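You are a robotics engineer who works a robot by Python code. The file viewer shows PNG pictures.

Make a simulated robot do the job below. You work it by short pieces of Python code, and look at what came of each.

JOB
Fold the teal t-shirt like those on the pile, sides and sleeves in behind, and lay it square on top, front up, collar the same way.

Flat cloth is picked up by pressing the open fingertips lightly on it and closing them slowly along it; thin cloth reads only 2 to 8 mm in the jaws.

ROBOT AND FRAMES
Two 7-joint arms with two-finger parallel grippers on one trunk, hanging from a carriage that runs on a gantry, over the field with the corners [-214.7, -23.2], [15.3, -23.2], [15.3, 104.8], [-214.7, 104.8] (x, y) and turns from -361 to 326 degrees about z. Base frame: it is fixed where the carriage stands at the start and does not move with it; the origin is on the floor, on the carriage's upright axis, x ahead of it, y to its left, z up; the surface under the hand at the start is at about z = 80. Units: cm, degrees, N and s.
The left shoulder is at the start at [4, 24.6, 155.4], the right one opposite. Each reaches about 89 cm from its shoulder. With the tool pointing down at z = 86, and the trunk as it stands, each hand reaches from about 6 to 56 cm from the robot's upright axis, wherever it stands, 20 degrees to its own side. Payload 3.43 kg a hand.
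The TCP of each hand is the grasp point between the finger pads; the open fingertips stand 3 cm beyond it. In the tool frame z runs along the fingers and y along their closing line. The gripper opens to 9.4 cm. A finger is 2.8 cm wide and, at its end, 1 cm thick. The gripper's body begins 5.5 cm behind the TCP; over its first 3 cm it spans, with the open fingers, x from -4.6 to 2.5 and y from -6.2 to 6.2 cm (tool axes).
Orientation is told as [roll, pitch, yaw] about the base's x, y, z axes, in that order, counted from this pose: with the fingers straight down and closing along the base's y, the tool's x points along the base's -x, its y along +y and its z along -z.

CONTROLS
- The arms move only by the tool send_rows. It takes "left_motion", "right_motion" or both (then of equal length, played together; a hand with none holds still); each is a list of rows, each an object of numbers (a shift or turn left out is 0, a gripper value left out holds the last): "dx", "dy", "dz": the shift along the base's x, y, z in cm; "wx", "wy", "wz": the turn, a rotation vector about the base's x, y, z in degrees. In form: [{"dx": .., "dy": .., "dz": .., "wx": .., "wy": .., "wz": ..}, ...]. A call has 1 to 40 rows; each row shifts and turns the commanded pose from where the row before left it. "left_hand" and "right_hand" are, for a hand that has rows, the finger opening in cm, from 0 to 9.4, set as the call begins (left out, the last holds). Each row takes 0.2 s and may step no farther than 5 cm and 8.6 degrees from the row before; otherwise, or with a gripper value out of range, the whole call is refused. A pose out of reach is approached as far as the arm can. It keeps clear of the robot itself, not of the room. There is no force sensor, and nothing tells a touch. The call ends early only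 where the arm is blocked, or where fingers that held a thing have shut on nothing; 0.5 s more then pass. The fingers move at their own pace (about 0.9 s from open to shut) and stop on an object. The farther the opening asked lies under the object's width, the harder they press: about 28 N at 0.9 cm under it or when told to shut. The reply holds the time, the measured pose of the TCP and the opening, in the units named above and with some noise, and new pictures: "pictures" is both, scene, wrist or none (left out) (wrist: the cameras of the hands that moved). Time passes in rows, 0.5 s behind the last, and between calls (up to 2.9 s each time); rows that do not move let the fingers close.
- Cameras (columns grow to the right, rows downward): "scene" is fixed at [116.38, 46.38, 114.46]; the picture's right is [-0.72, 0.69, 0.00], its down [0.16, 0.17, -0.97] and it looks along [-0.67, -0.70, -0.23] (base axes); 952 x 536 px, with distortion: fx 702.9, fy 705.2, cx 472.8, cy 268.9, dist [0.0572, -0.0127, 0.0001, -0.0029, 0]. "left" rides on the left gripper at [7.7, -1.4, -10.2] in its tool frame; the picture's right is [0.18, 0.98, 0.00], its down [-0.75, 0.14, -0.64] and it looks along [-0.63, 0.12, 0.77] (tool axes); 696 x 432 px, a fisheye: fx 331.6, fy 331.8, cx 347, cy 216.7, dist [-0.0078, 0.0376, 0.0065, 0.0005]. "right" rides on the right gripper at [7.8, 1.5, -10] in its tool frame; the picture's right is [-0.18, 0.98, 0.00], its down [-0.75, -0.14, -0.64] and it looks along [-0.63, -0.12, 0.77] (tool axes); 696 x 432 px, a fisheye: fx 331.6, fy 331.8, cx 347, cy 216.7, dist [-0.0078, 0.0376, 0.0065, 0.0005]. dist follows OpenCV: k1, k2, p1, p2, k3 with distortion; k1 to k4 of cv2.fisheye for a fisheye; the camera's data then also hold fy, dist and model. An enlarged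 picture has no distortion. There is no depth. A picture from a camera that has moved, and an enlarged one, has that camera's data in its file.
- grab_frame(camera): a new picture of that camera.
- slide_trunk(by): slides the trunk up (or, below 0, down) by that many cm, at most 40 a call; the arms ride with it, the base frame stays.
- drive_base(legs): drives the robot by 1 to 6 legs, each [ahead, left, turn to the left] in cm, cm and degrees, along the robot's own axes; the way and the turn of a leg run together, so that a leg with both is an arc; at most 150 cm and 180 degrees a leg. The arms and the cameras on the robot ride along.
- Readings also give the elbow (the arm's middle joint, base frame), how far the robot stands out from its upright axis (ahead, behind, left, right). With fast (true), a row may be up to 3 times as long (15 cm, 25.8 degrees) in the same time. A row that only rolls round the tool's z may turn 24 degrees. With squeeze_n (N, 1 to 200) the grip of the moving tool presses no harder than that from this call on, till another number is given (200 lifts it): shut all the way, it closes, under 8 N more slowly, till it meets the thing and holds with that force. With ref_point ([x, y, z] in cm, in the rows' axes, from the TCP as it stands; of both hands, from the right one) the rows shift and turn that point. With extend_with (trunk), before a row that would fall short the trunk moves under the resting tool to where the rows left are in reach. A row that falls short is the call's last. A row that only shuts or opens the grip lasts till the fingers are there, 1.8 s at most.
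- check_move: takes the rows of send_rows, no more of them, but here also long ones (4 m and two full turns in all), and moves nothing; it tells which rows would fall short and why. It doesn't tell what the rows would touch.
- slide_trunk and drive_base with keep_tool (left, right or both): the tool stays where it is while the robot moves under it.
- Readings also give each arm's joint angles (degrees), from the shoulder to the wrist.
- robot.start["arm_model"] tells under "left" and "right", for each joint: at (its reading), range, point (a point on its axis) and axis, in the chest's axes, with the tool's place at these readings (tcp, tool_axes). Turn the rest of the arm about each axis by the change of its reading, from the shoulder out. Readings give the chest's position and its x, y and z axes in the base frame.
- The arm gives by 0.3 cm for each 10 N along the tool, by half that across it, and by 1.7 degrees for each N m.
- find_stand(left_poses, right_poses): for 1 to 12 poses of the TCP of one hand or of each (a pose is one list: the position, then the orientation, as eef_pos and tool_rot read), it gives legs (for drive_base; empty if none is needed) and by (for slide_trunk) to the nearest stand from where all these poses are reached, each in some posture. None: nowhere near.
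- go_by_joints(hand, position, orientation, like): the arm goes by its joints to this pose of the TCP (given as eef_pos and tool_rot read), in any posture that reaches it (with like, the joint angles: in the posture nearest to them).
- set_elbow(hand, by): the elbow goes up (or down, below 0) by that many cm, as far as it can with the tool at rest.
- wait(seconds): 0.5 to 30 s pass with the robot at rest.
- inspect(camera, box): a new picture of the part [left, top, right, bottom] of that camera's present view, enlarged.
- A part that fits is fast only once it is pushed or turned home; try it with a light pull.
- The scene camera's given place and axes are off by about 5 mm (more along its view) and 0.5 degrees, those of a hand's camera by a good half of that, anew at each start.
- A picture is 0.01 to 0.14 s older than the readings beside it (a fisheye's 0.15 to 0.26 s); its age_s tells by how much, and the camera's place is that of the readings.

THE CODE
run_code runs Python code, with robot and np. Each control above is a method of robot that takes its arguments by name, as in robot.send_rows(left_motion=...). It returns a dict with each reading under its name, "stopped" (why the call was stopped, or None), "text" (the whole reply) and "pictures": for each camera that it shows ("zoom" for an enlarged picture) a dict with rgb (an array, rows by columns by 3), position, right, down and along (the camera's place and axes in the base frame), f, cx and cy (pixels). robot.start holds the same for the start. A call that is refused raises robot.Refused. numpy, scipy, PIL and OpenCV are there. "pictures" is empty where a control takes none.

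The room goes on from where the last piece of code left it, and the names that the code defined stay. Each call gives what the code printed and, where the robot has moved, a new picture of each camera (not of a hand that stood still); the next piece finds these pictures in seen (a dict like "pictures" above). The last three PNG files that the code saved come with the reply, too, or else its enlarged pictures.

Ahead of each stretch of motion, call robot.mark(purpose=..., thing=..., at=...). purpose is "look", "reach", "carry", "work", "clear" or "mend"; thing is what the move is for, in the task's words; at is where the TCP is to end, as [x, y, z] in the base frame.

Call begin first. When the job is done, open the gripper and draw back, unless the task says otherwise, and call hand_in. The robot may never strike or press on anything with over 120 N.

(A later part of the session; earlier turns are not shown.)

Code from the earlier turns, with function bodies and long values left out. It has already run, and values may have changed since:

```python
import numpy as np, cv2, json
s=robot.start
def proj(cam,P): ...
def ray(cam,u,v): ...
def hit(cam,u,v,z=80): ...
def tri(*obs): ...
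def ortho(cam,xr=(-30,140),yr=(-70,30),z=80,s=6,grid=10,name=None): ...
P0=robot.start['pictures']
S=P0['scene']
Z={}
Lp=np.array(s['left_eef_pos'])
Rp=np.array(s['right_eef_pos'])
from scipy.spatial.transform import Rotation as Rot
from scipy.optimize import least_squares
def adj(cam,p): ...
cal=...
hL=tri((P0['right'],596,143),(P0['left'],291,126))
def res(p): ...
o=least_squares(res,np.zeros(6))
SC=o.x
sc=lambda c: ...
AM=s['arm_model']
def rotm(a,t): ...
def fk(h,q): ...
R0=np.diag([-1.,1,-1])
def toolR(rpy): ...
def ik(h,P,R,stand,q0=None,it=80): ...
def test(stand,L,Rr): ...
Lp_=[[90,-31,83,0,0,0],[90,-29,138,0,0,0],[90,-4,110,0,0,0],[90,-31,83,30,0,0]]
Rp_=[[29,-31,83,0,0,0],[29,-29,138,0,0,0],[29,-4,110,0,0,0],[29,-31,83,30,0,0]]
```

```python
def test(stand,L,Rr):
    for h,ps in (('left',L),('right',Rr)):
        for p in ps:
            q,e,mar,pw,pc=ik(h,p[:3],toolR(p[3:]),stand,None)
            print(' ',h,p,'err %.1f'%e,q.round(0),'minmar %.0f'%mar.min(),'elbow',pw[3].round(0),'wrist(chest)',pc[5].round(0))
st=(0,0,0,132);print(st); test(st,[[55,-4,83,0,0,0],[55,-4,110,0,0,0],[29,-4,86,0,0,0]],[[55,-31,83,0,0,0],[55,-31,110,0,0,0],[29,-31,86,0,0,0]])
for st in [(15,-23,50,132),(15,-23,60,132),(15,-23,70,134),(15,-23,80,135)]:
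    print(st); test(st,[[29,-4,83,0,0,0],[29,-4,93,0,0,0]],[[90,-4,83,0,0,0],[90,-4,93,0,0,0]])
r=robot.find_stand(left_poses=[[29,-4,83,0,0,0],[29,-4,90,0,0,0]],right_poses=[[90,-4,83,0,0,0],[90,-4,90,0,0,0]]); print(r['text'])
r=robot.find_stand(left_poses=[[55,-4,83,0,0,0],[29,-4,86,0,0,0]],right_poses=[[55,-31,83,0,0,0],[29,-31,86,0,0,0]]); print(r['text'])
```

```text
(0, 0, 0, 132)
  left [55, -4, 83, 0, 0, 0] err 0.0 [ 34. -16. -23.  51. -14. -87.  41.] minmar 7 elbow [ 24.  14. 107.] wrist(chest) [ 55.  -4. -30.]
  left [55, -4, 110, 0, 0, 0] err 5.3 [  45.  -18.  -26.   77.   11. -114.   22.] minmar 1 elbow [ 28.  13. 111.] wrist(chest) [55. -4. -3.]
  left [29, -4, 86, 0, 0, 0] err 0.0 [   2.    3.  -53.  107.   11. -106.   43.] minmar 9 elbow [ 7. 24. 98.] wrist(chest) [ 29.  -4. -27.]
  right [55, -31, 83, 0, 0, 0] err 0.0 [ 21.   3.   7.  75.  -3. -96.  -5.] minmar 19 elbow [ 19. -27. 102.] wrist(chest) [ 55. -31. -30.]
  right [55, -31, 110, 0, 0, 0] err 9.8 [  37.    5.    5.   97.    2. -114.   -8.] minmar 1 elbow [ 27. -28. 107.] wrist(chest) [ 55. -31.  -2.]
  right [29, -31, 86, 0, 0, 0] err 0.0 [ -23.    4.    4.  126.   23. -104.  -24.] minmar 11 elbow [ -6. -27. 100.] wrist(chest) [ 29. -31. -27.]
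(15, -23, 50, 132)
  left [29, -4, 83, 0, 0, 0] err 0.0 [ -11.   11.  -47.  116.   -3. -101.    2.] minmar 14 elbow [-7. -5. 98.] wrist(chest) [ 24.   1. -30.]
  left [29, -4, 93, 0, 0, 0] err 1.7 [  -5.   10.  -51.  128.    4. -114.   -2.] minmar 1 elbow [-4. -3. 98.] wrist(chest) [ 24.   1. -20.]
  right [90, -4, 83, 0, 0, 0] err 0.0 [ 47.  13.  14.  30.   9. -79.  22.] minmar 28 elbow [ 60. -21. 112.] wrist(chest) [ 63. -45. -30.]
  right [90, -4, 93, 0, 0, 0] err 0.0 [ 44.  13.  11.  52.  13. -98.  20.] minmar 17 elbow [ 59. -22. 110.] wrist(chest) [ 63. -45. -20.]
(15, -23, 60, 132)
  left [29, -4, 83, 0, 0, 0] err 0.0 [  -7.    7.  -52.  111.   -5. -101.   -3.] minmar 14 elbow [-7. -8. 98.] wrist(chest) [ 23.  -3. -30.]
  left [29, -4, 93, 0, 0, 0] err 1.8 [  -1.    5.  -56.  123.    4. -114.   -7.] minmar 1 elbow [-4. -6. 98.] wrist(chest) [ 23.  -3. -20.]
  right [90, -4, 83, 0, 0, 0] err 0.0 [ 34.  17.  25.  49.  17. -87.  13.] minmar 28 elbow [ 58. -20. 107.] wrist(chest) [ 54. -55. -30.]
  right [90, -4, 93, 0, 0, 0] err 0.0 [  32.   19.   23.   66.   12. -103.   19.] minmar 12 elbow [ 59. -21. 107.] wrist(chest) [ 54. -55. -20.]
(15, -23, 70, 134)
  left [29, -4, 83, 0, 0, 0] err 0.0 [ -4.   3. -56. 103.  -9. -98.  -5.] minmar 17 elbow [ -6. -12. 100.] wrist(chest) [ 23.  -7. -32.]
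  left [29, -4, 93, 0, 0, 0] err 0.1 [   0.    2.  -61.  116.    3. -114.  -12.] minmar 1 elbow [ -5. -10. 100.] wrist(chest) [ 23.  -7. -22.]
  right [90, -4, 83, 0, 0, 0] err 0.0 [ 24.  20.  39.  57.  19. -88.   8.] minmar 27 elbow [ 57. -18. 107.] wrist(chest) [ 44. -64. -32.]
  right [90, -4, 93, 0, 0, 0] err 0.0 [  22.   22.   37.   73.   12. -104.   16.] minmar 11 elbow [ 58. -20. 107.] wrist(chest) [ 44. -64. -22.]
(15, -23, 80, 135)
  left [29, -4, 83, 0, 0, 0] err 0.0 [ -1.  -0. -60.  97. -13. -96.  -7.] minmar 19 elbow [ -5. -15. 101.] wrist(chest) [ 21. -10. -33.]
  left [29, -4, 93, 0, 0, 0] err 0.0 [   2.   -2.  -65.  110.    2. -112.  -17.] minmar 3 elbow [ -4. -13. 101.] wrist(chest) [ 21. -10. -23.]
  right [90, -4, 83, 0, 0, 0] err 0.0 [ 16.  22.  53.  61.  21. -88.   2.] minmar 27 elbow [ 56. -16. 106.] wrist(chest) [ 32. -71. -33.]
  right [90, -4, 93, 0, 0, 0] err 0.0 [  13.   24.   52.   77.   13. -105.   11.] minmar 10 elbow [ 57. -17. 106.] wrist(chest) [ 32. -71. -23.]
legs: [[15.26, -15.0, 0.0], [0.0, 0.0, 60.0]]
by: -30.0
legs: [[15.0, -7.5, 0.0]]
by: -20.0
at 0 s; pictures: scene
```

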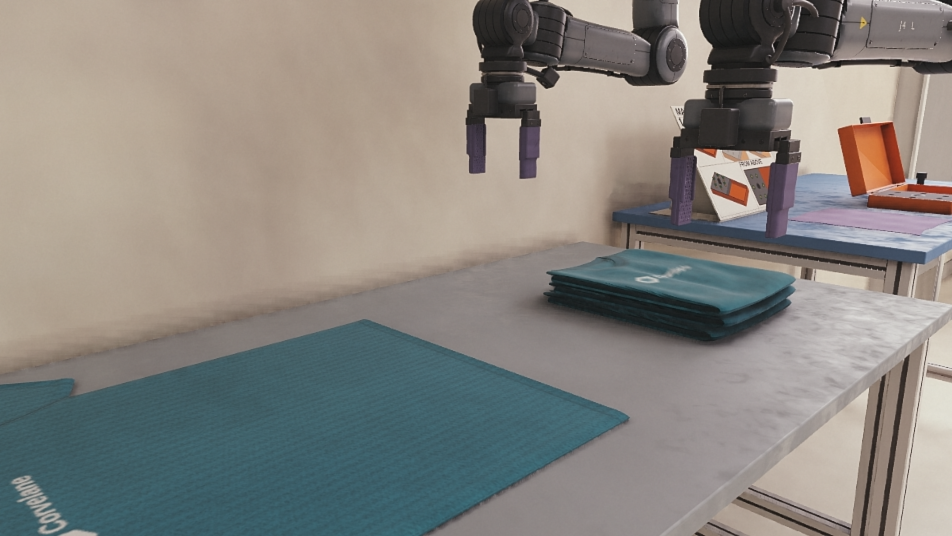

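```python
ST={'last':s}
def upd(r,show=True):
    if 'left_eef_pos' in r: ST['last']=r
    if show:
        l=ST['last']; print('t',l['t'],'stopped',r.get('stopped'))
        for h in ('left','right'): print(' ',h,l[h+'_eef_pos'],l[h+'_tool_rot'],'open',l[h+'_opening'],'q',l[h+'_joint angles'],'elb',l[h+'_elbow'])
        print('  base',l['robot x, y, heading'],'chest',l['chest position'])
    return r
def cur(h): l=ST['last']; return np.array(list(l[h+'_eef_pos'])+list(l[h+'_tool_rot']),float)
def eul(p): return Rot.from_euler('xyz',p[3:6],degrees=True)
def torows(poses):
    out=[]
    for a,b in zip(poses[:-1],poses[1:]):
        d=b[:3]-a[:3]; w=np.degrees((eul(b)*eul(a).inv()).as_rotvec())
        out.append(dict(dx=float(d[0]),dy=float(d[1]),dz=float(d[2]),wx=float(w[0]),wy=float(w[1]),wz=float(w[2])))
    return out
from scipy.interpolate import PchipInterpolator
def path(wps,n,ts=None,ease=True):
    W=np.array(wps,float)
    if ts is None:
        d=np.linalg.norm(np.diff(W[:,:3],axis=0),axis=1)+0.3*np.linalg.norm(np.diff(W[:,3:],axis=0),axis=1)+1e-3
        ts=np.r_[0,np.cumsum(d)]
    ts=np.array(ts,float)/ts[-1]; u=np.linspace(0,1,n+1)
    if ease: u=0.35*u+0.65*(u*u*(3-2*u))
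    return PchipInterpolator(ts,W,axis=0)(u)
def mk(L,R,n,ts=None,ease=True,fromL=None,fromR=None):
    kw={}
    if L is not None: kw['left_motion']=torows(path([cur('left') if fromL is None else fromL]+list(L),n,ts,ease))
    if R is not None: kw['right_motion']=torows(path([cur('right') if fromR is None else fromR]+list(R),n,ts,ease))
    return kw
def go(L=None,R=None,n=10,ts=None,ease=True,fromL=None,fromR=None,**k):
    return upd(robot.send_rows(**mk(L,R,n,ts,ease,fromL,fromR),**k))
def chk(L=None,R=None,n=10,ts=None):
    print(robot.check_move(**mk(L,R,n,ts))['text'])
chk([[55,-3.9,112,0,0,0],[55,-3.9,106,0,0,0],[29,-3.9,110,0,0,0]],[[55,-30.9,112,0,0,0],[55,-30.9,106,0,0,0],[29,-30.9,110,0,0,0]],24)
```

```text
left hand would fall short: row 8, 9, 10, 11, 12, 24 (row 8: the arm would meet the robot's body; short by 0.9 cm and 0.0 degrees; another posture of the arm reaches the last pose; with extend_with the robot looks for a place from which the rows are in reach)
right hand would fall short: row 1, 2, 3, 4, 5, 6, 7, 8, 9, 24 (row 1: the arm would meet the robot's body; short by 1.2 cm and 0.0 degrees; another posture of the arm reaches the last pose; with extend_with the robot looks for a place from which the rows are in reach)
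at 0 s; pictures: scene
```

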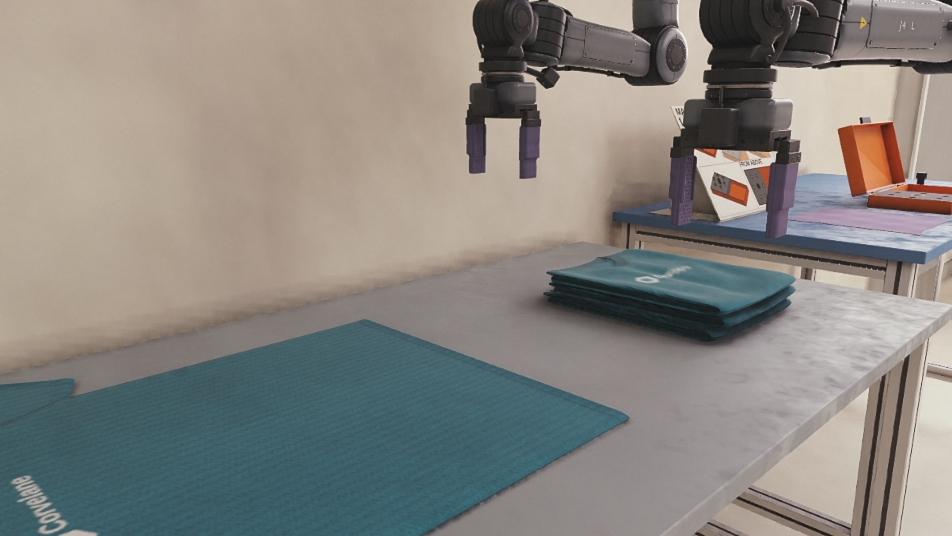

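```python
def chk(L=None,R=None,n=10,ts=None):
    t=robot.check_move(**mk(L,R,n,ts))['text']; print(t); return t
print('R only'); chk(None,[[55,-30.9,112,0,0,0]],10)
print('R only flat'); chk(None,[[55,-30.9,106,0,0,0]],10)
print('R only long'); chk(None,[[55,-30.9,112,0,0,0],[55,-30.9,106,0,0,0],[29,-30.9,110,0,0,0]],24)
print('L only'); chk([[55,-3.9,112,0,0,0]],None,10)
print('L only 2'); chk([[55,13.5,112,0,0,0],[55,13.5,106,0,0,0],[29,13.5,110,0,0,0]],None,24)
print('R only 2'); chk(None,[[55,-13.5,112,0,0,0],[55,-13.5,106,0,0,0],[29,-13.5,110,0,0,0]],24)
print('both 2'); chk([[55,13.5,112,0,0,0],[55,13.5,106,0,0,0],[29,13.5,110,0,0,0]],[[55,-13.5,112,0,0,0],[55,-13.5,106,0,0,0],[29,-13.5,110,0,0,0]],24)
print('L at stand2'); chk([[35,12,106,0,0,-30],[23,-3,106.4,0,0,-60]],None,24)
print('R at stand2'); chk(None,[[54,-55,106.4,0,0,-60]],24)
```

```text
R only
right hand would fall short: row 2, 3, 4, 5, 6, 7, 8, 9, 10 (row 2: the arm would meet the robot's body; short by 0.5 cm and 0.0 degrees; another posture of the arm reaches the last pose; with extend_with the robot looks for a place from which the rows are in reach)
R only flat
every row is in reach
R only long
right hand would fall short: row 1, 2, 3, 4, 5, 6, 7, 8, 9, 24 (row 1: the arm would meet the robot's body; short by 1.2 cm and 0.0 degrees; another posture of the arm reaches the last pose; with extend_with the robot looks for a place from which the rows are in reach)
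L only
left hand would fall short: row 9, 10 (row 9: the arm would meet the robot's body; short by 1.8 cm and 0.0 degrees; another posture of the arm reaches the last pose; with extend_with the robot looks for a place from which the rows are in reach)
L only 2
every row is in reach
R only 2
every row is in reach
both 2
every row is in reach
L at stand2
every row is in reach
R at stand2
every row is in reach
at 0 s; pictures: scene
```

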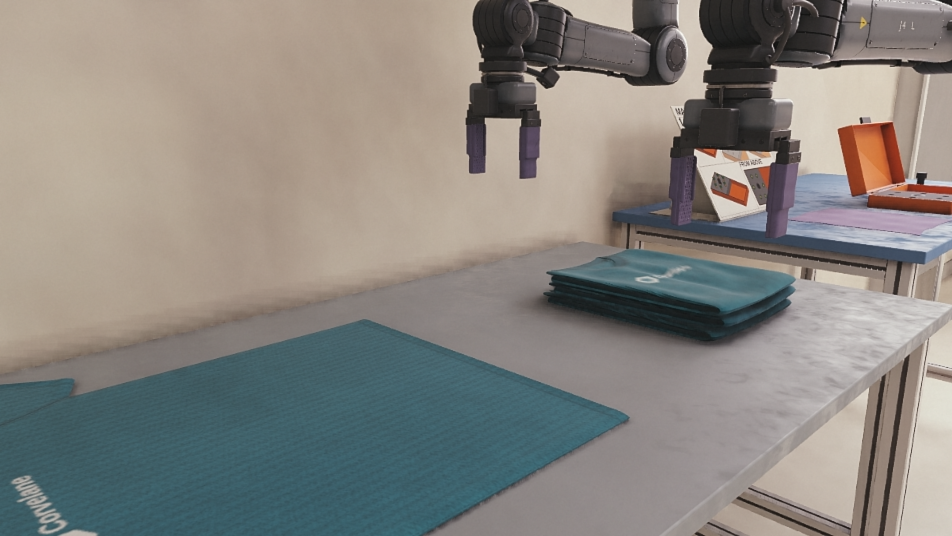

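```python
a=chk([[51,13.5,107,0,0,0],[51,13.5,104.2,0,0,0],[25,13.5,107,0,0,0]],[[51,-13.5,107,0,0,0],[51,-13.5,104.2,0,0,0],[25,-13.5,107,0,0,0]],24)
b=chk(None,[[45,-40,104,0,0,-30],[54,-55,104,0,0,-60]],24)
c=chk([[35,12,104,0,0,-30],[23,-3,104,0,0,-60]],None,24)
```

```text
every row is in reach
every row is in reach
every row is in reach
at 0 s; pictures: scene
```

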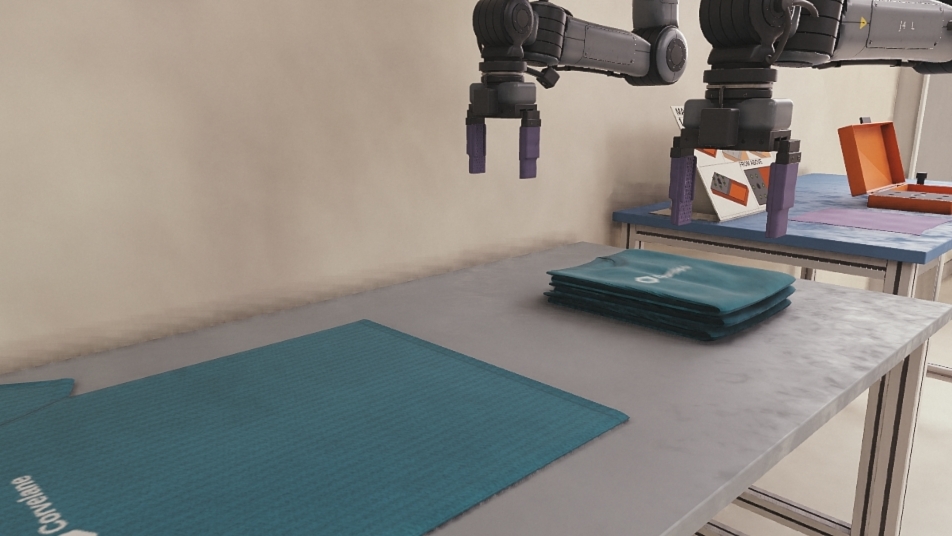

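```python
robot.mark(purpose='reach',thing='hem of the teal t-shirt',at=[55,-3.9,83])
r=upd(robot.drive_base(legs=[[3.5,-17.3,0]]))
r=go([[55,-3.9,107.5,0,0,0]],[[55,-30.9,107.5,0,0,0]],n=8,left_hand=5.0,right_hand=5.0,pictures='both')
A1=r['pictures']
```

```text
t 1.8 stopped None
  left [48.17, -5.41, 103.84] [0.0, -0.1, 0.0] open 9.4 q [5.1, -1.5, -16.8, 91.1, 0.0, -96.3, 16.8] elb [13.5, 5.1, 121.9]
  right [41.23, -44.49, 106.15] [0.0, 0.0, 0.0] open 9.4 q [-8.9, -1.5, 5.0, 109.8, -3.7, -100.9, -1.5] elb [5.3, -41.7, 121.4]
  base [3.54, -17.93, 0.0] chest [3.45, -17.69, 155.36]
t 3.8 stopped None
  left [54.94, -3.89, 107.49] [0.0, 0.0, 0.0] open 5.03 q [16.0, -3.6, -12.0, 83.0, -0.9, -99.3, 13.4] elb [19.7, 4.1, 123.7]
  right [55.05, -30.86, 107.56] [0.0, 0.1, 0.0] open 5.03 q [16.5, -3.9, -13.1, 82.3, 0.1, -99.4, 13.4] elb [20.0, -39.3, 123.9]
  base [3.55, -17.98, 0.0] chest [3.45, -17.73, 155.35]
at 4 s; pictures: scene, right, left
```

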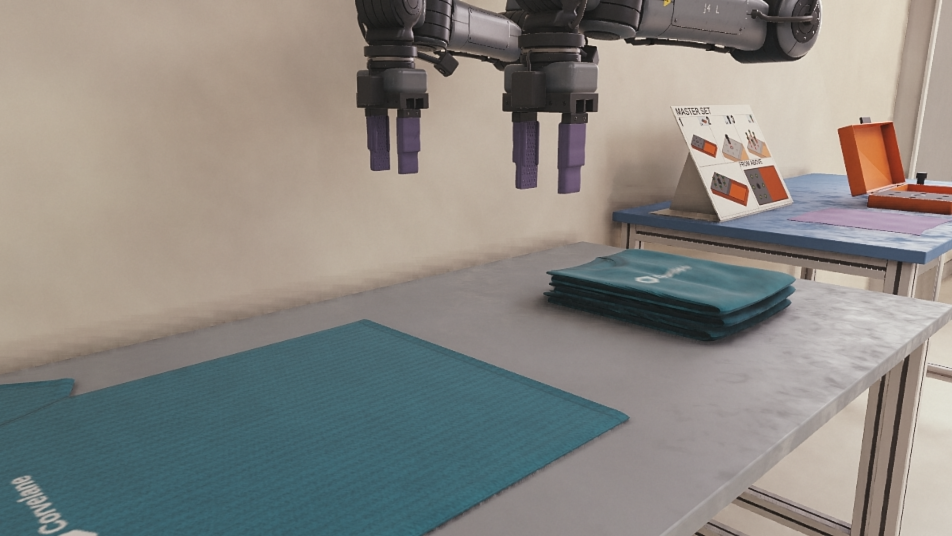

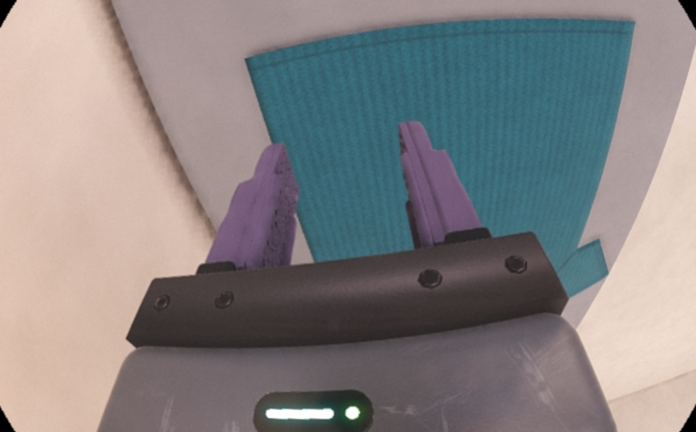

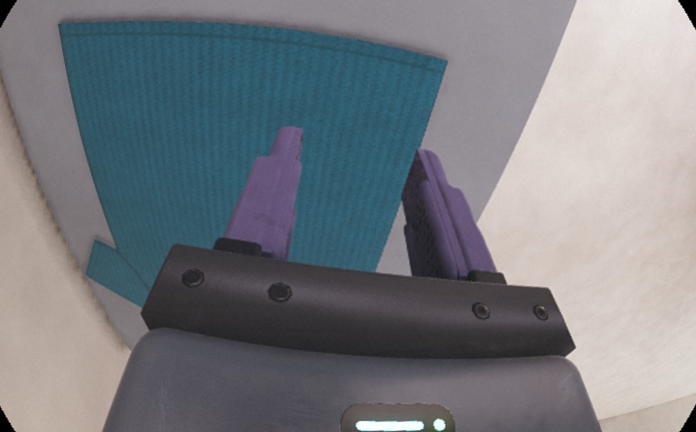

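```python
print(tri((A1['right'],246,59),(A1['left'],59,23.5)), tri((A1['right'],634,22),(A1['left'],447,61)))
r=upd(robot.slide_trunk(by=-21))
A2={c:robot.grab_frame(camera=c)['pictures'][c] for c in ('left','right')}
```

```text
(array([ 53.06285841, -42.43588981,  79.47627387]), [0.0851040256613077, 0.08510402566132376]) (array([53.07038083,  7.58993575, 79.43206221]), [0.11687760861493773, 0.11687760861493182])
t 6.8 stopped None
  left [55.0, -3.91, 86.61] [0.0, -0.1, 0.0] open 5.03 q [16.0, -3.7, -11.8, 83.1, -1.7, -99.5, 14.0] elb [19.7, 4.1, 102.7]
  right [55.04, -30.94, 86.63] [0.0, 0.0, 0.0] open 5.03 q [16.3, -3.9, -12.8, 82.6, -0.3, -99.4, 13.7] elb [19.9, -39.3, 102.8]
  base [3.55, -17.98, 0.0] chest [3.47, -17.73, 134.34]
at 7 s; pictures: scene, right, left
```

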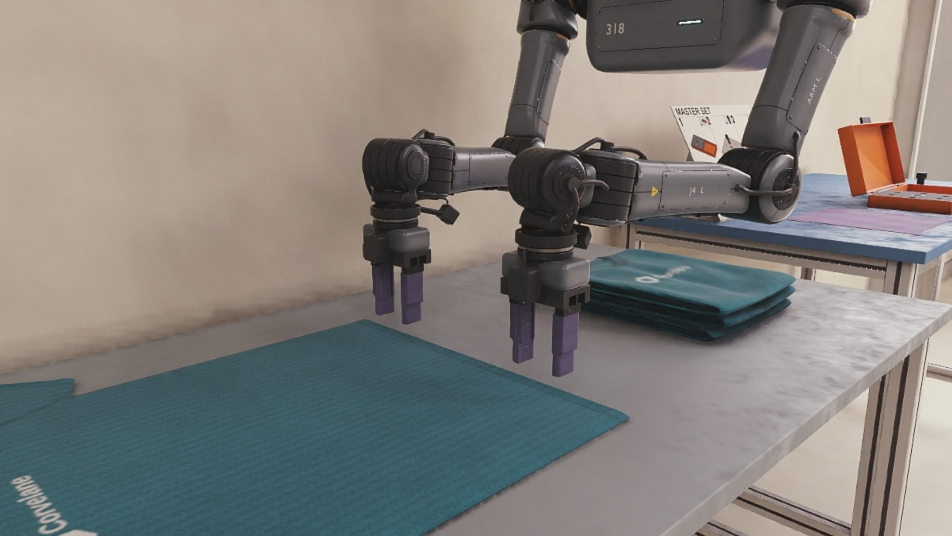

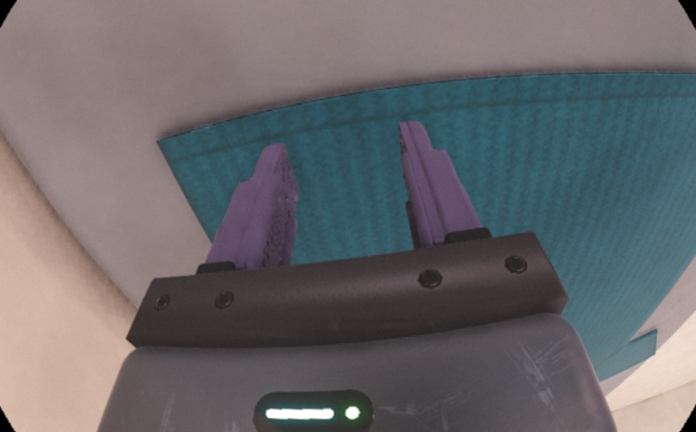

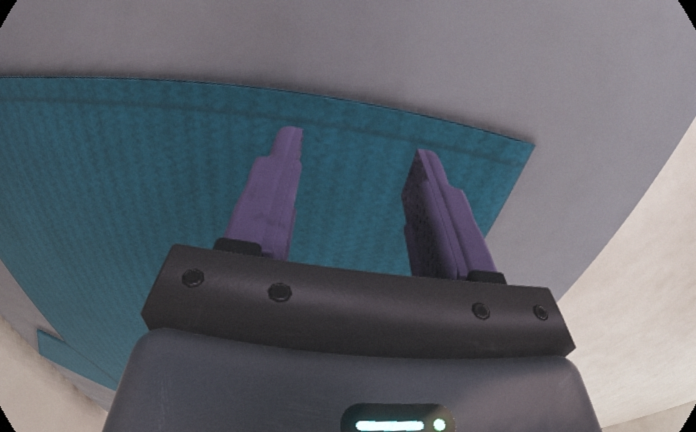

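```python
for n,c,b in [('Lf','left',[250,60,560,220]),('Rf','right',[140,60,450,220]),('Sf','scene',[350,270,650,440])]:
    r=robot.inspect(camera=c,box=b); Z[n]=r['pictures']['zoom']; print(r['text'])
print(tri((A1['right'],246,59),(A2['right'],157,141),(A1['left'],59,23.5)), tri((A1['left'],447,61),(A2['left'],535,146),(A1['right'],634,22)))
for n,h in (('Lf','left'),('Rf','right'),('Sf','left'),('Sf','right')):
    p=cur(h)[:3]
    print(n,h,[(dx,dy,[round(float(a)) for a in proj(sc(Z[n]) if n=='Sf' else Z[n],p+[dx,dy,-3])[:2]]) for dx in (-1.4,1.4) for dy in (-2.51,2.51)])
```

```text
1.85 times; it has an f, cx and cy of its own
1.86 times; it has an f, cx and cy of its own
3.18 times; it has an f, cx and cy of its own
(array([ 53.0117692 , -42.45950983,  79.64419459]), [0.09701190875648422, 0.2165090297889879, 0.1769128365238458]) (array([53.08219675,  7.44388189, 79.86136345]), [0.038955734485844266, 0.23946414347676956, 0.26931422639654806])
Lf left [(-1.4, -2.51, [105, 361]), (-1.4, 2.51, [317, 398]), (1.4, -2.51, [96, 462]), (1.4, 2.51, [285, 491])]
Rf right [(-1.4, -2.51, [365, 398]), (-1.4, 2.51, [579, 362]), (1.4, -2.51, [397, 492]), (1.4, 2.51, [588, 463])]
Sf left [(-1.4, -2.51, [579, 281]), (-1.4, 2.51, [682, 316]), (1.4, -2.51, [530, 299]), (1.4, 2.51, [634, 336])]
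Sf right [(-1.4, -2.51, [138, 132]), (-1.4, 2.51, [208, 156]), (1.4, -2.51, [90, 145]), (1.4, 2.51, [159, 169])]
at 7 s; pictures: 040_zoom.png, 041_zoom.png, 042_zoom.png
```

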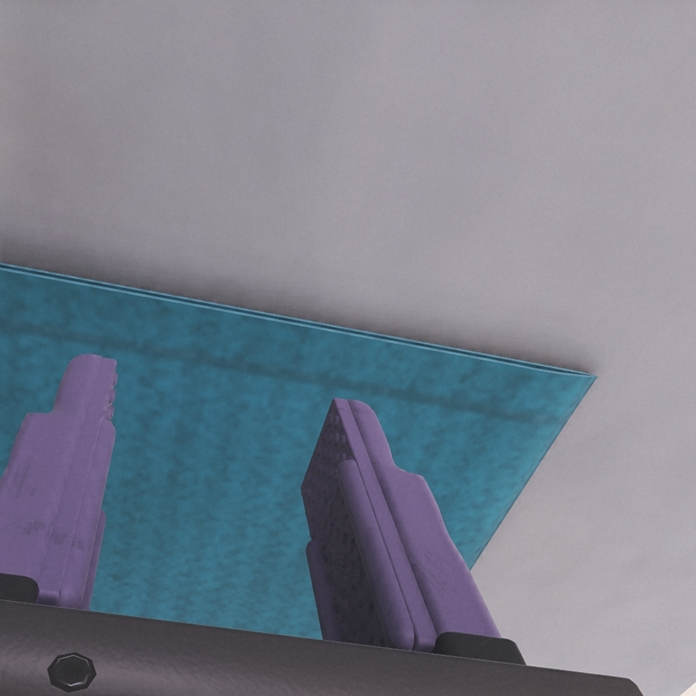

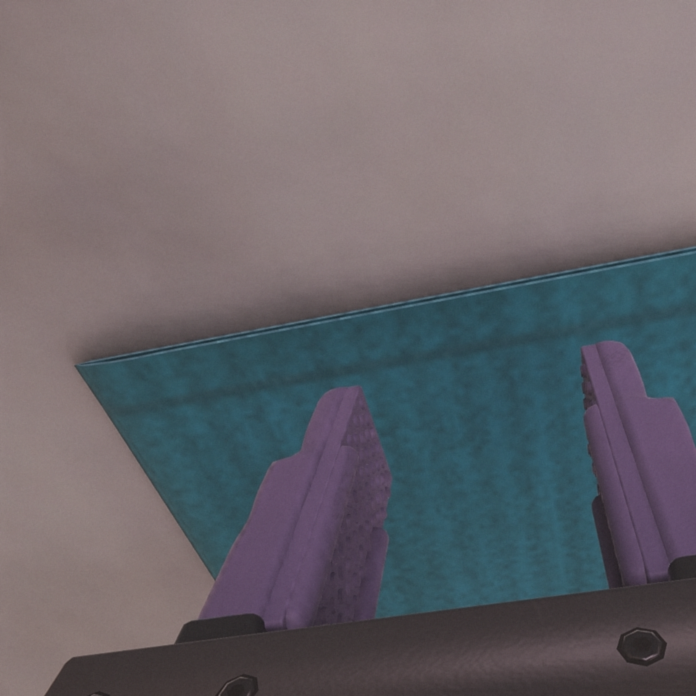

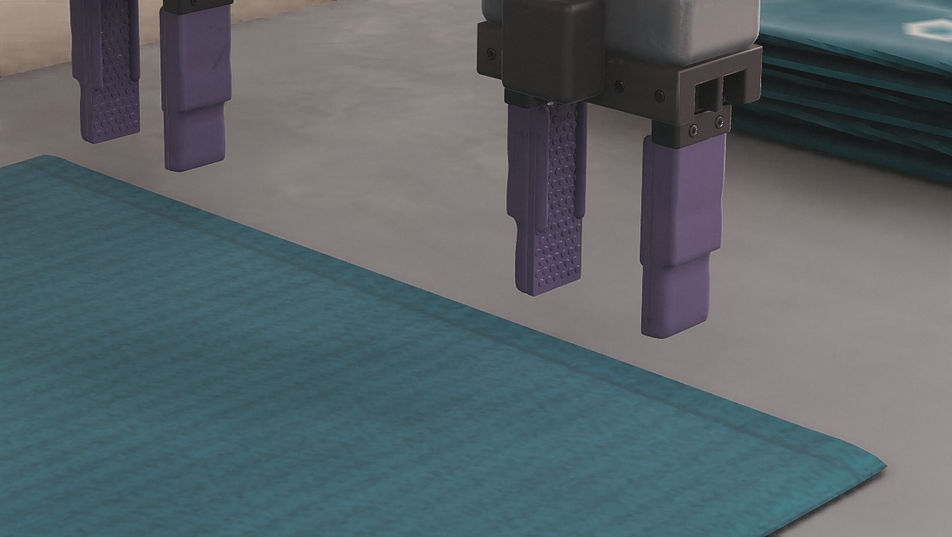

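```python
def adjl(cam,p):
    B=np.array([cam['right'],cam['down'],cam['along']],float).T
    return adj(cam,np.r_[B@p[:3],B@p[3:6]])
Lq,Rq=cur('left')[:3],cur('right')[:3]
fing=[('left',Z['Lf'],Lq,(-1,-1),2.515,(116,360)),('left',Z['Lf'],Lq,(-1,1),2.515,(335,398)),('left',Z['Lf'],Lq,(1,1),2.515,(302,490)),
      ('right',Z['Rf'],Rq,(-1,-1),2.515,(359,386)),('right',Z['Rf'],Rq,(-1,1),2.515,(582,346)),('right',Z['Rf'],Rq,(1,-1),2.515,(391,483)),
      ('scene',Z['Sf'],Lq,(-1,-1),2.515,(580,279)),('scene',Z['Sf'],Lq,(1,-1),2.515,(533,296)),('scene',Z['Sf'],Lq,(1,1),2.515,(641,334)),
      ('scene',Z['Sf'],Rq,(-1,-1),2.515,(139,132)),('scene',Z['Sf'],Rq,(1,-1),2.515,(93,143)),('scene',Z['Sf'],Rq,(1,1),2.515,(165,169)),
      ('scene',Z['fL'],Lp,(-1,-1),4.7,(282,415)),('scene',Z['fL'],Lp,(1,-1),4.7,(222,427)),('scene',Z['fL'],Lp,(1,1),4.7,(612,482)),
      ('scene',Z['fR'],Rp,(-1,-1),4.7,(343,419)),('scene',Z['fR'],Rp,(1,-1),4.7,(258,428)),('scene',Z['fR'],Rp,(1,1),4.7,(572,461))]
obs=[(0,'right',A1['right'],246,59),(0,'right',A2['right'],157,141),(0,'left',A1['left'],59,23.5),(0,'right',Z['Rf'],75,364),(0,'right',P0['right'],258,190),
     (1,'left',A1['left'],447,61),(1,'left',A2['left'],535,146),(1,'right',A1['right'],634,22),(1,'left',Z['Lf'],597,376),(1,'right',P0['right'],596,143),(1,'left',P0['left'],291,126),(1,'scene',Z['hem'],679,320),
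     (2,'scene',Z['slv2'],441,178),(2,'left',Z['slv'],245,160),(2,'left',A1['left'],95,238),(2,'left',A2['left'],37,329)]
def CAM(n,c,x=None):
    x=CX if x is None else x
    return adj(c,x[:6]) if n=='scene' else adjl(c,x[6:12] if n=='left' else x[12:18])
def res(x):
    e=[]
    for n,c,p,(a,b),g,uv in fing:
        u,v,_=proj(CAM(n,c,x),p+[a*(1.4+x[18]),b*(g+x[19]),-3+x[20]]); k=1000/c['f']/(1.0 if n=='scene' else 4); e+=[(u-uv[0])*k,(v-uv[1])*k]
    for i,n,c,u0,v0 in obs:
        u,v,_=proj(CAM(n,c,x),x[21+3*i:24+3*i]); k=1000/c['f']/(1.0 if n=='scene' else 3); e+=[(u-u0)*k,(v-v0)*k]
    return np.r_[e,x[:3]/.5,x[3:6]/.6,x[6:9]/.3,x[9:12]/.3,x[12:15]/.3,x[15:18]/.3,x[18:21]/[.1,.1,.05]]
o=least_squares(res,np.r_[SC,np.zeros(15),53,-42.4,80,53,7.4,80,92,-46,80]); CX=o.x
print(CX[:21].round(2)); print(CX[21:].reshape(3,3).round(2)); print(o.fun.round(1))
sc=lambda c: CAM('scene',c)
```

```text
[ 0.15 -0.04 -0.9  -0.22 -0.42 -0.06 -0.04 -0.08 -0.05 -0.32  0.02 -0.12
 -0.01 -0.01  0.12  0.06  0.29  0.05 -0.    0.11 -0.01]
[[ 52.95 -42.08  80.56]
 [ 53.13   7.13  80.22]
 [ 92.56 -47.33  80.35]]
[-0.   0.1  0.   0.1 -0.3  0.3 -0.4  0.1 -0.1  0.4 -0.  -0.5  0.2 -0.3
 -0.3  0.4 -0.1  0.2  0.7 -0.1 -0.1  0.5  0.   0.1 -0.3 -0.4  0.7  0.2
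 -0.1 -0.3  0.  -0.  -0.  -0.1  0.1 -0.1 -0.4 -1.1  0.2 -0.3 -0.9 -0.6
  1.   0.3 -1.8  1.2  1.1  0.4  0.3 -0.9  0.6 -0.5 -0.5  0.   0.4  0.4
  0.4  0.6 -0.9 -0.   0.1 -0.1  0.1  0.4 -0.2  0.8  0.2 -1.1  0.3 -0.1
 -1.8 -0.4 -0.7 -0.1 -0.1 -0.3 -0.2 -1.1  0.1 -0.4 -0.  -0.   0.4  0.2
  1.   0.2 -0.   1.1 -0.1]
at 7 s; pictures: none, as the robot has not moved
```

```python
def rows2(L=None,R=None,**k):
    kw={}
    f=lambda rs:[dict(zip(('dx','dy','dz','wx','wy','wz'),map(float,x))) for x in rs]
    if L is not None: kw['left_motion']=f(L)
    if R is not None: kw['right_motion']=f(R)
    return upd(robot.send_rows(**kw,**k))
d=[(0,-.03,-1.2),(0,-.03,-1.1),(0,0,-.6),(0,0,-.35),(0,0,-.15)]
r=rows2(d,d,pictures='wrist')
```

```text
t 8.1 stopped None
  left [55.04, -3.96, 83.33] [0.0, 0.0, 0.0] open 5.03 q [15.9, -3.6, -12.0, 78.0, -1.5, -94.3, 14.1] elb [19.7, 4.1, 102.7]
  right [55.1, -30.94, 83.31] [0.0, 0.1, 0.0] open 5.03 q [16.3, -3.9, -12.8, 77.4, -0.3, -94.2, 13.6] elb [19.8, -39.4, 102.8]
  base [3.55, -17.98, 0.0] chest [3.47, -17.73, 134.36]
at 8 s; pictures: scene, right, left
```

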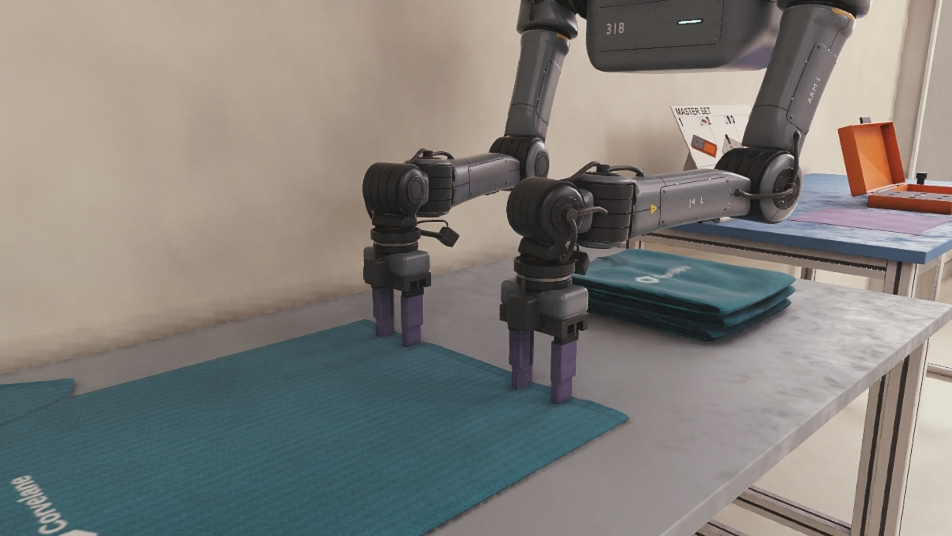

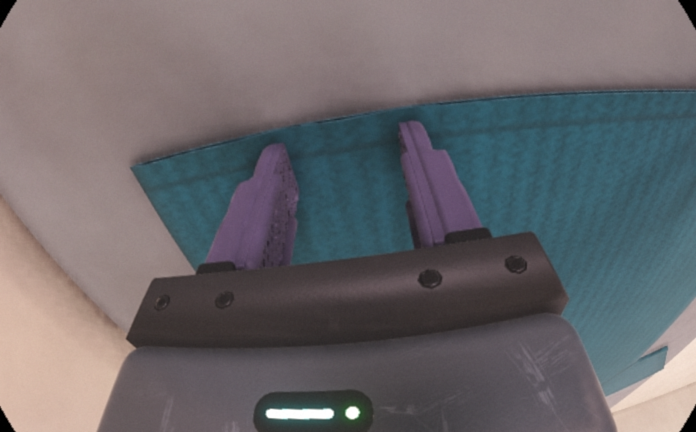

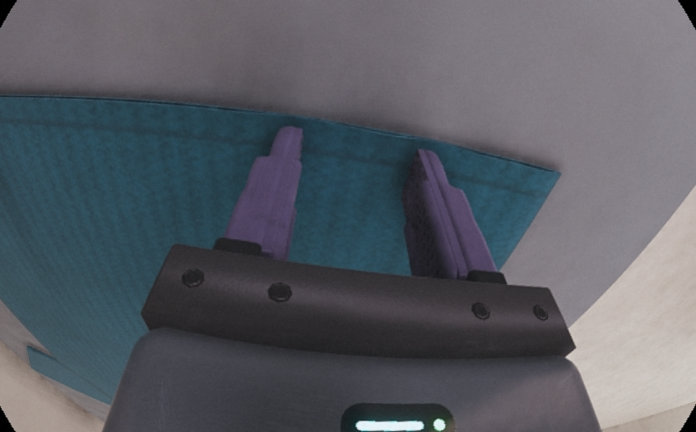

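```python
d=[(0,0,-.25)]
r=rows2(d,d,pictures='none')
r=robot.inspect(camera='left',box=[250,60,500,220])
```

```text
t 8.6 stopped None
  left [55.14, -3.96, 83.29] [0.0, 0.0, 0.0] open 5.03 q [16.1, -3.6, -12.0, 77.7, -1.5, -94.2, 14.0] elb [19.7, 4.1, 102.8]
  right [55.13, -30.95, 83.28] [0.1, 0.1, 0.1] open 5.03 q [16.3, -3.9, -12.7, 77.4, -0.3, -94.2, 13.5] elb [19.8, -39.4, 102.8]
  base [3.55, -17.98, 0.0] chest [3.49, -17.72, 134.36]
at 9 s; pictures: scene, 046_zoom.png
```

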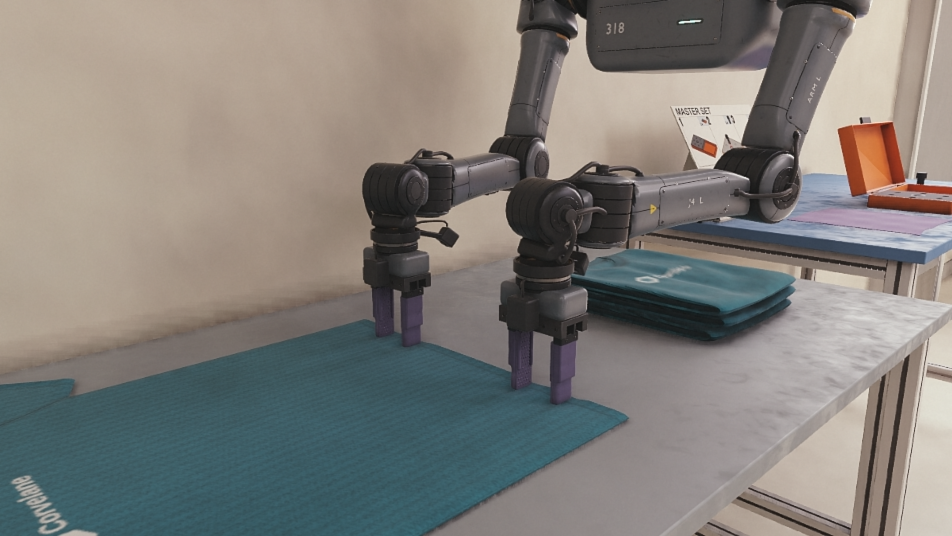

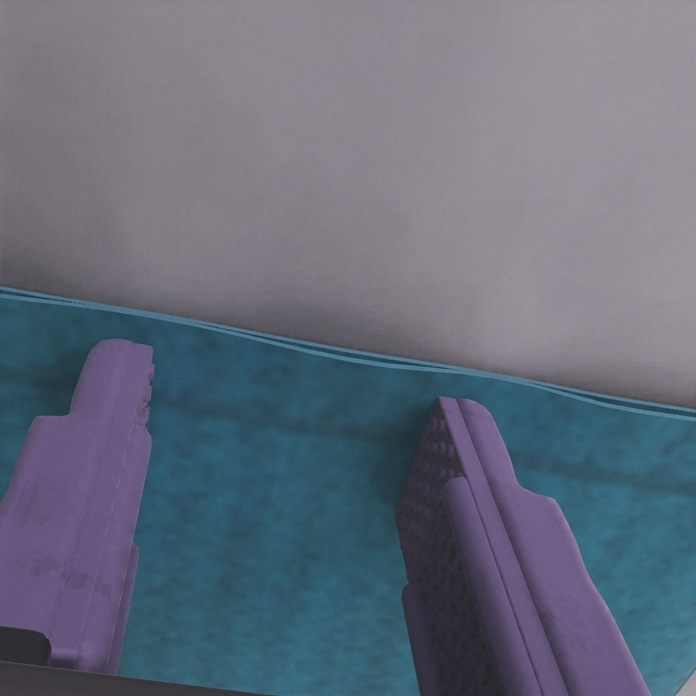

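```python
z=[(0,0,0)]*8
r=rows2(z,z,left_hand=0,right_hand=0,squeeze_n=7.5,pictures='none')
print(r['text'])
r=robot.inspect(camera='left',box=[250,60,500,220]); r=robot.inspect(camera='right',box=[210,60,460,220])
```

```text
t 14.2 stopped None
  left [55.24, -4.11, 83.3] [-0.2, -0.4, -0.1] open 0.78 q [15.9, -3.7, -12.0, 77.9, -1.5, -93.9, 14.0] elb [19.6, 4.0, 102.7]
  right [55.28, -30.79, 83.29] [0.2, -0.3, 0.1] open 0.51 q [16.2, -3.9, -12.9, 77.4, -0.2, -93.8, 13.6] elb [19.8, -39.3, 102.8]
  base [3.55, -17.98, 0.0] chest [3.55, -17.72, 134.34]
t: 14.2
left_eef_pos: [55.24, -4.11, 83.3]
left_tool_rot: [-0.2, -0.4, -0.1]
left_opening: 0.78
left_joint angles: [15.9, -3.7, -12.0, 77.9, -1.5, -93.9, 14.0]
left_elbow: [19.6, 4.0, 102.7]
right_eef_pos: [55.28, -30.79, 83.29]
right_tool_rot: [0.2, -0.3, 0.1]
right_opening: 0.51
right_joint angles: [16.2, -3.9, -12.9, 77.4, -0.2, -93.8, 13.6]
right_elbow: [19.8, -39.3, 102.8]
left joints allow a turn about the tool's z of: [260.0, -180.0]
right joints allow a turn about the tool's z of: [170.0, -290.0]
trunk travel left (down, up): [-49.7, 28.4]
robot x, y, heading: [3.55, -17.98, 0.0]
stands out: [56.0, 9.0, 31.0, 31.0]
chest position: [3.55, -17.72, 134.34]
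chest axes: [[1.0, -0.0001, 0.001], [0.0001, 1.0, 0.0], [-0.001, 0.0, 1.0]]
at 14 s; pictures: scene, right, left, 049_zoom.png, 050_zoom.png
```

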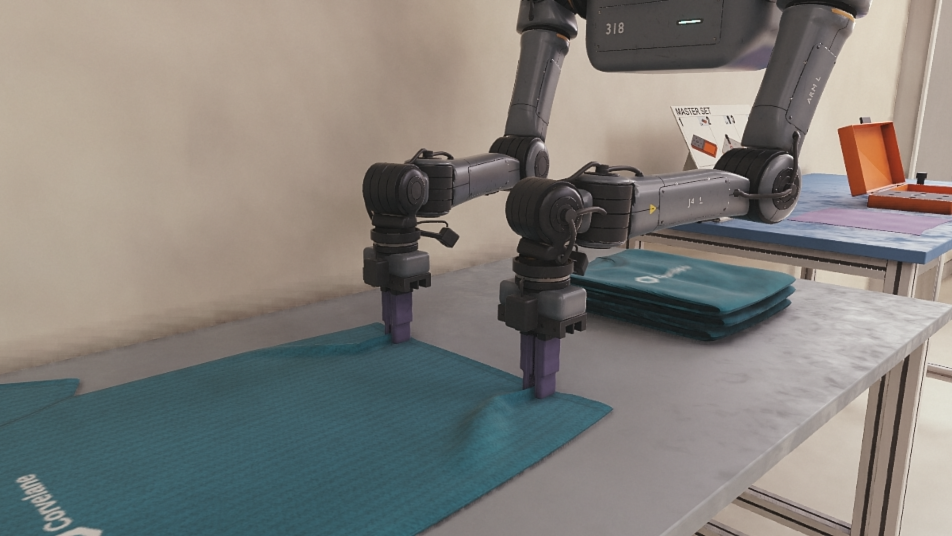

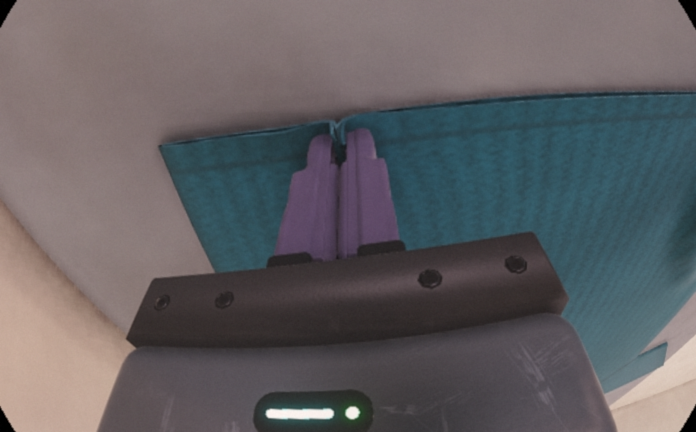

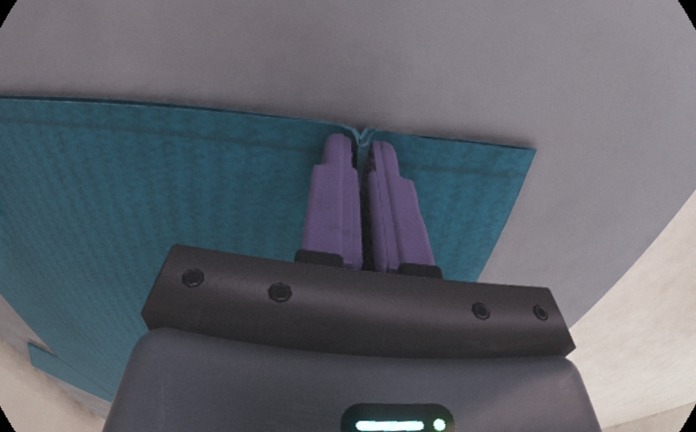

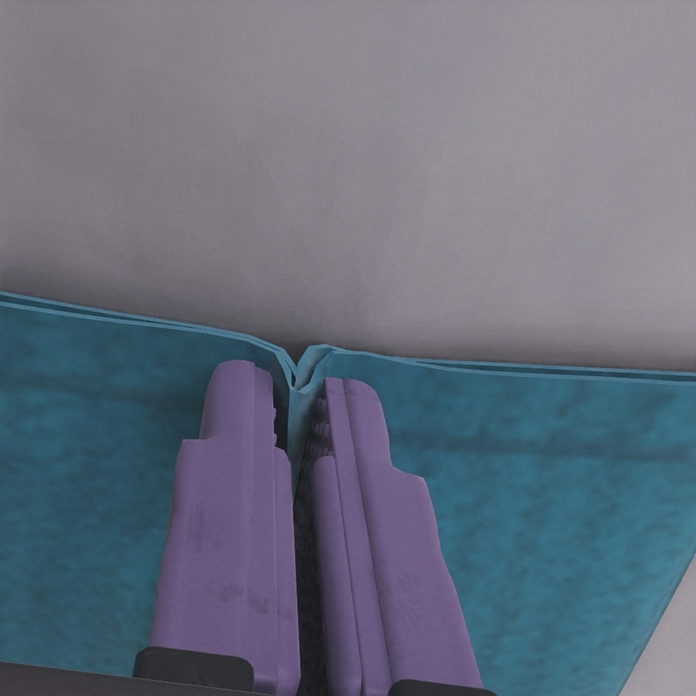

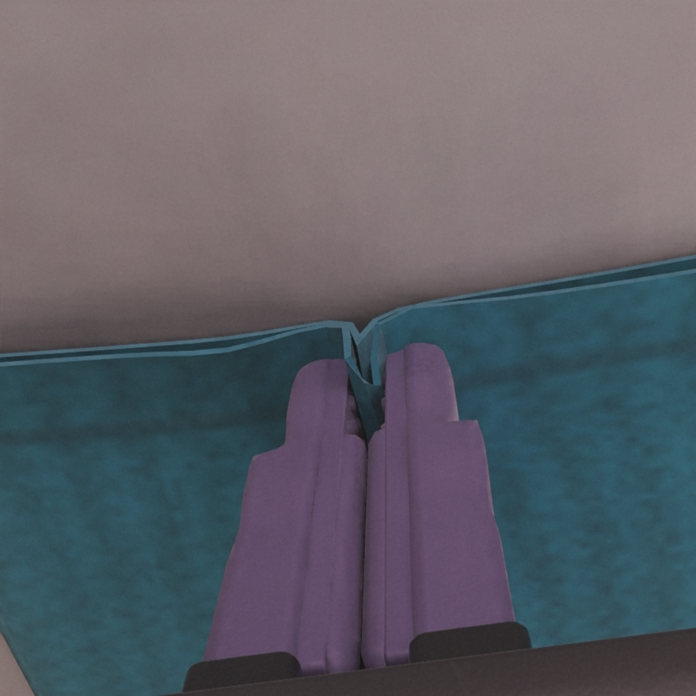

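```python
z=[(0,0,0)]*2
r=rows2(z,z,squeeze_n=200,pictures='none')
robot.mark(purpose='work',thing='teal t-shirt, drawn into reach by its hem',at=[28.5,-4,86])
L0=np.array([55,-3.96,82.95,0,0,0]);R0_=np.array([55.05,-30.94,82.95,0,0,0])
r=go([[53,-4.1,85.3,0,0,0],[46,-4.1,86,0,0,0]],[[53,-30.8,85.3,0,0,0],[46,-30.8,86,0,0,0]],n=8,fromL=L0,fromR=R0_,pictures='none')
r=robot.inspect(camera='left',box=[250,60,500,220])
```

```text
t 14.9 stopped None
  left [55.24, -4.11, 83.3] [-0.2, -0.4, -0.1] open 0.78 q [15.9, -3.7, -12.0, 77.9, -1.5, -93.9, 14.0] elb [19.6, 4.1, 102.7]
  right [55.29, -30.77, 83.29] [0.0, -0.2, 0.1] open 0.39 q [16.3, -3.9, -13.0, 77.3, -0.2, -93.9, 13.7] elb [19.9, -39.3, 102.8]
  base [3.55, -17.98, 0.0] chest [3.55, -17.72, 134.34]
t 17.0 stopped None
  left [46.07, -4.26, 85.89] [-0.2, -0.1, -0.1] open 0.43 q [1.6, -0.7, -15.7, 100.1, -0.7, -101.7, 16.3] elb [11.4, 5.6, 100.6]
  right [46.04, -30.68, 85.97] [0.0, -0.1, 0.1] open 0.39 q [1.9, -0.4, -17.1, 99.9, 0.7, -101.8, 16.3] elb [11.6, -41.2, 100.6]
  base [3.55, -17.98, 0.0] chest [3.48, -17.73, 134.34]
at 17 s; pictures: scene, right, left, 054_zoom.png
```

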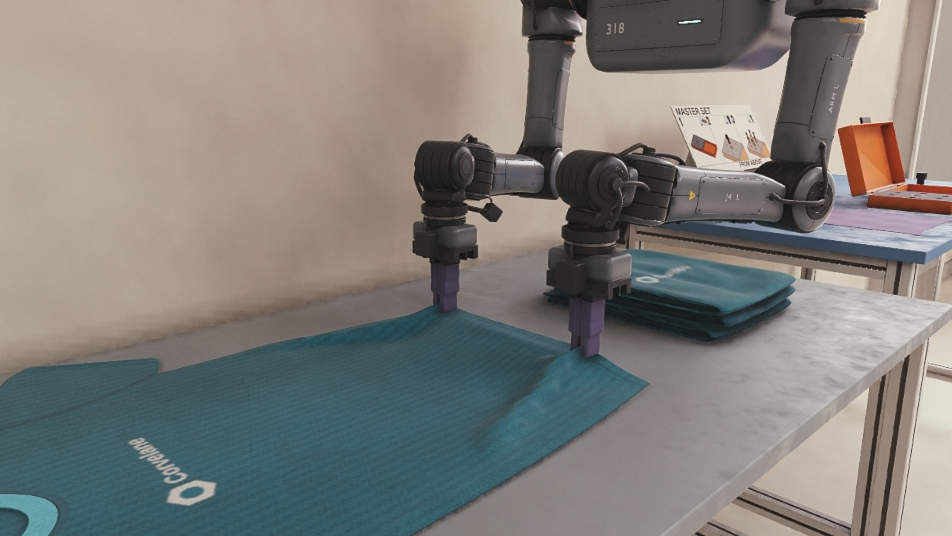

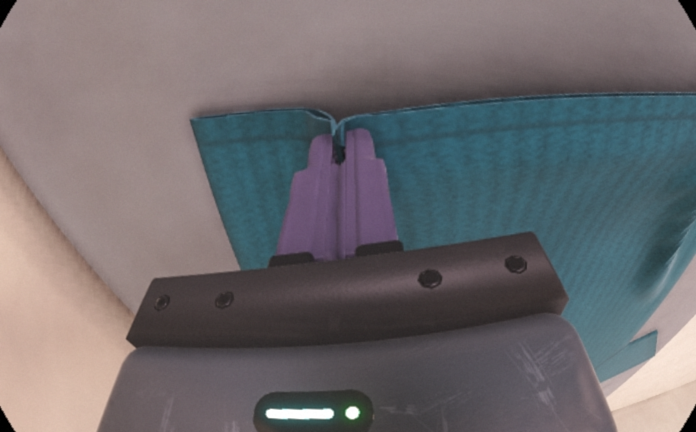

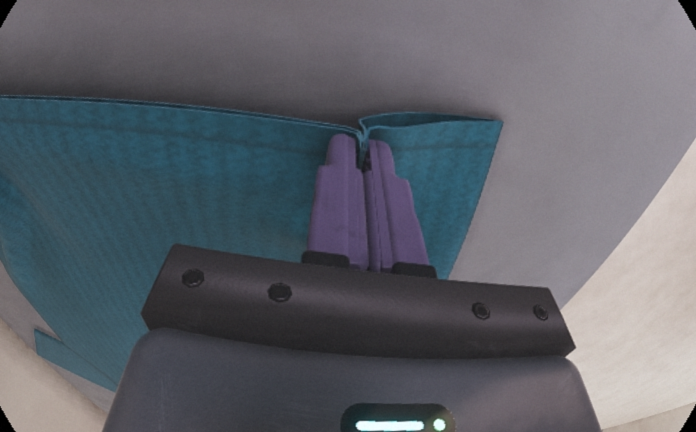

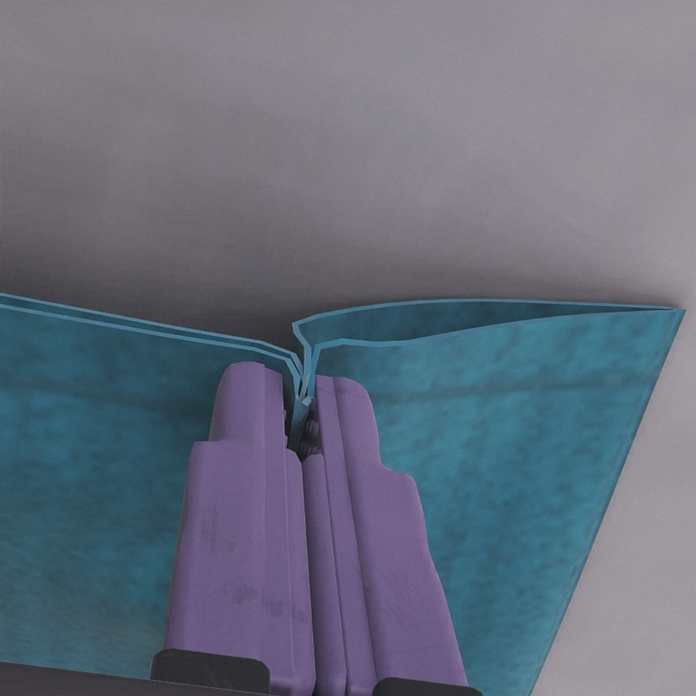

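```python
r=go([[28,-4.25,85,0,0,0]],[[28,-30.7,85,0,0,0]],n=10,pictures='none')
S=robot.grab_frame(camera='scene')['pictures']['scene']
im=ortho(sc(S),xr=(10,110),yr=(-62,25),z=80.6,s=9,name='o1.png')
```

```text
t 19.7 stopped None
  left [27.94, -4.24, 85.0] [-0.2, -0.1, -0.1] open 0.43 q [-24.7, 13.0, -26.0, 124.4, 1.1, -96.6, 27.6] elb [-3.9, 13.2, 102.9]
  right [27.96, -30.71, 84.99] [0.3, -0.1, 0.0] open 0.39 q [-23.9, 13.5, -27.6, 124.1, 2.7, -96.6, 27.7] elb [-3.5, -48.8, 102.8]
  base [3.55, -17.98, 0.0] chest [3.47, -17.73, 134.34]
at 20 s; pictures: scene, right, left, o1.png
```

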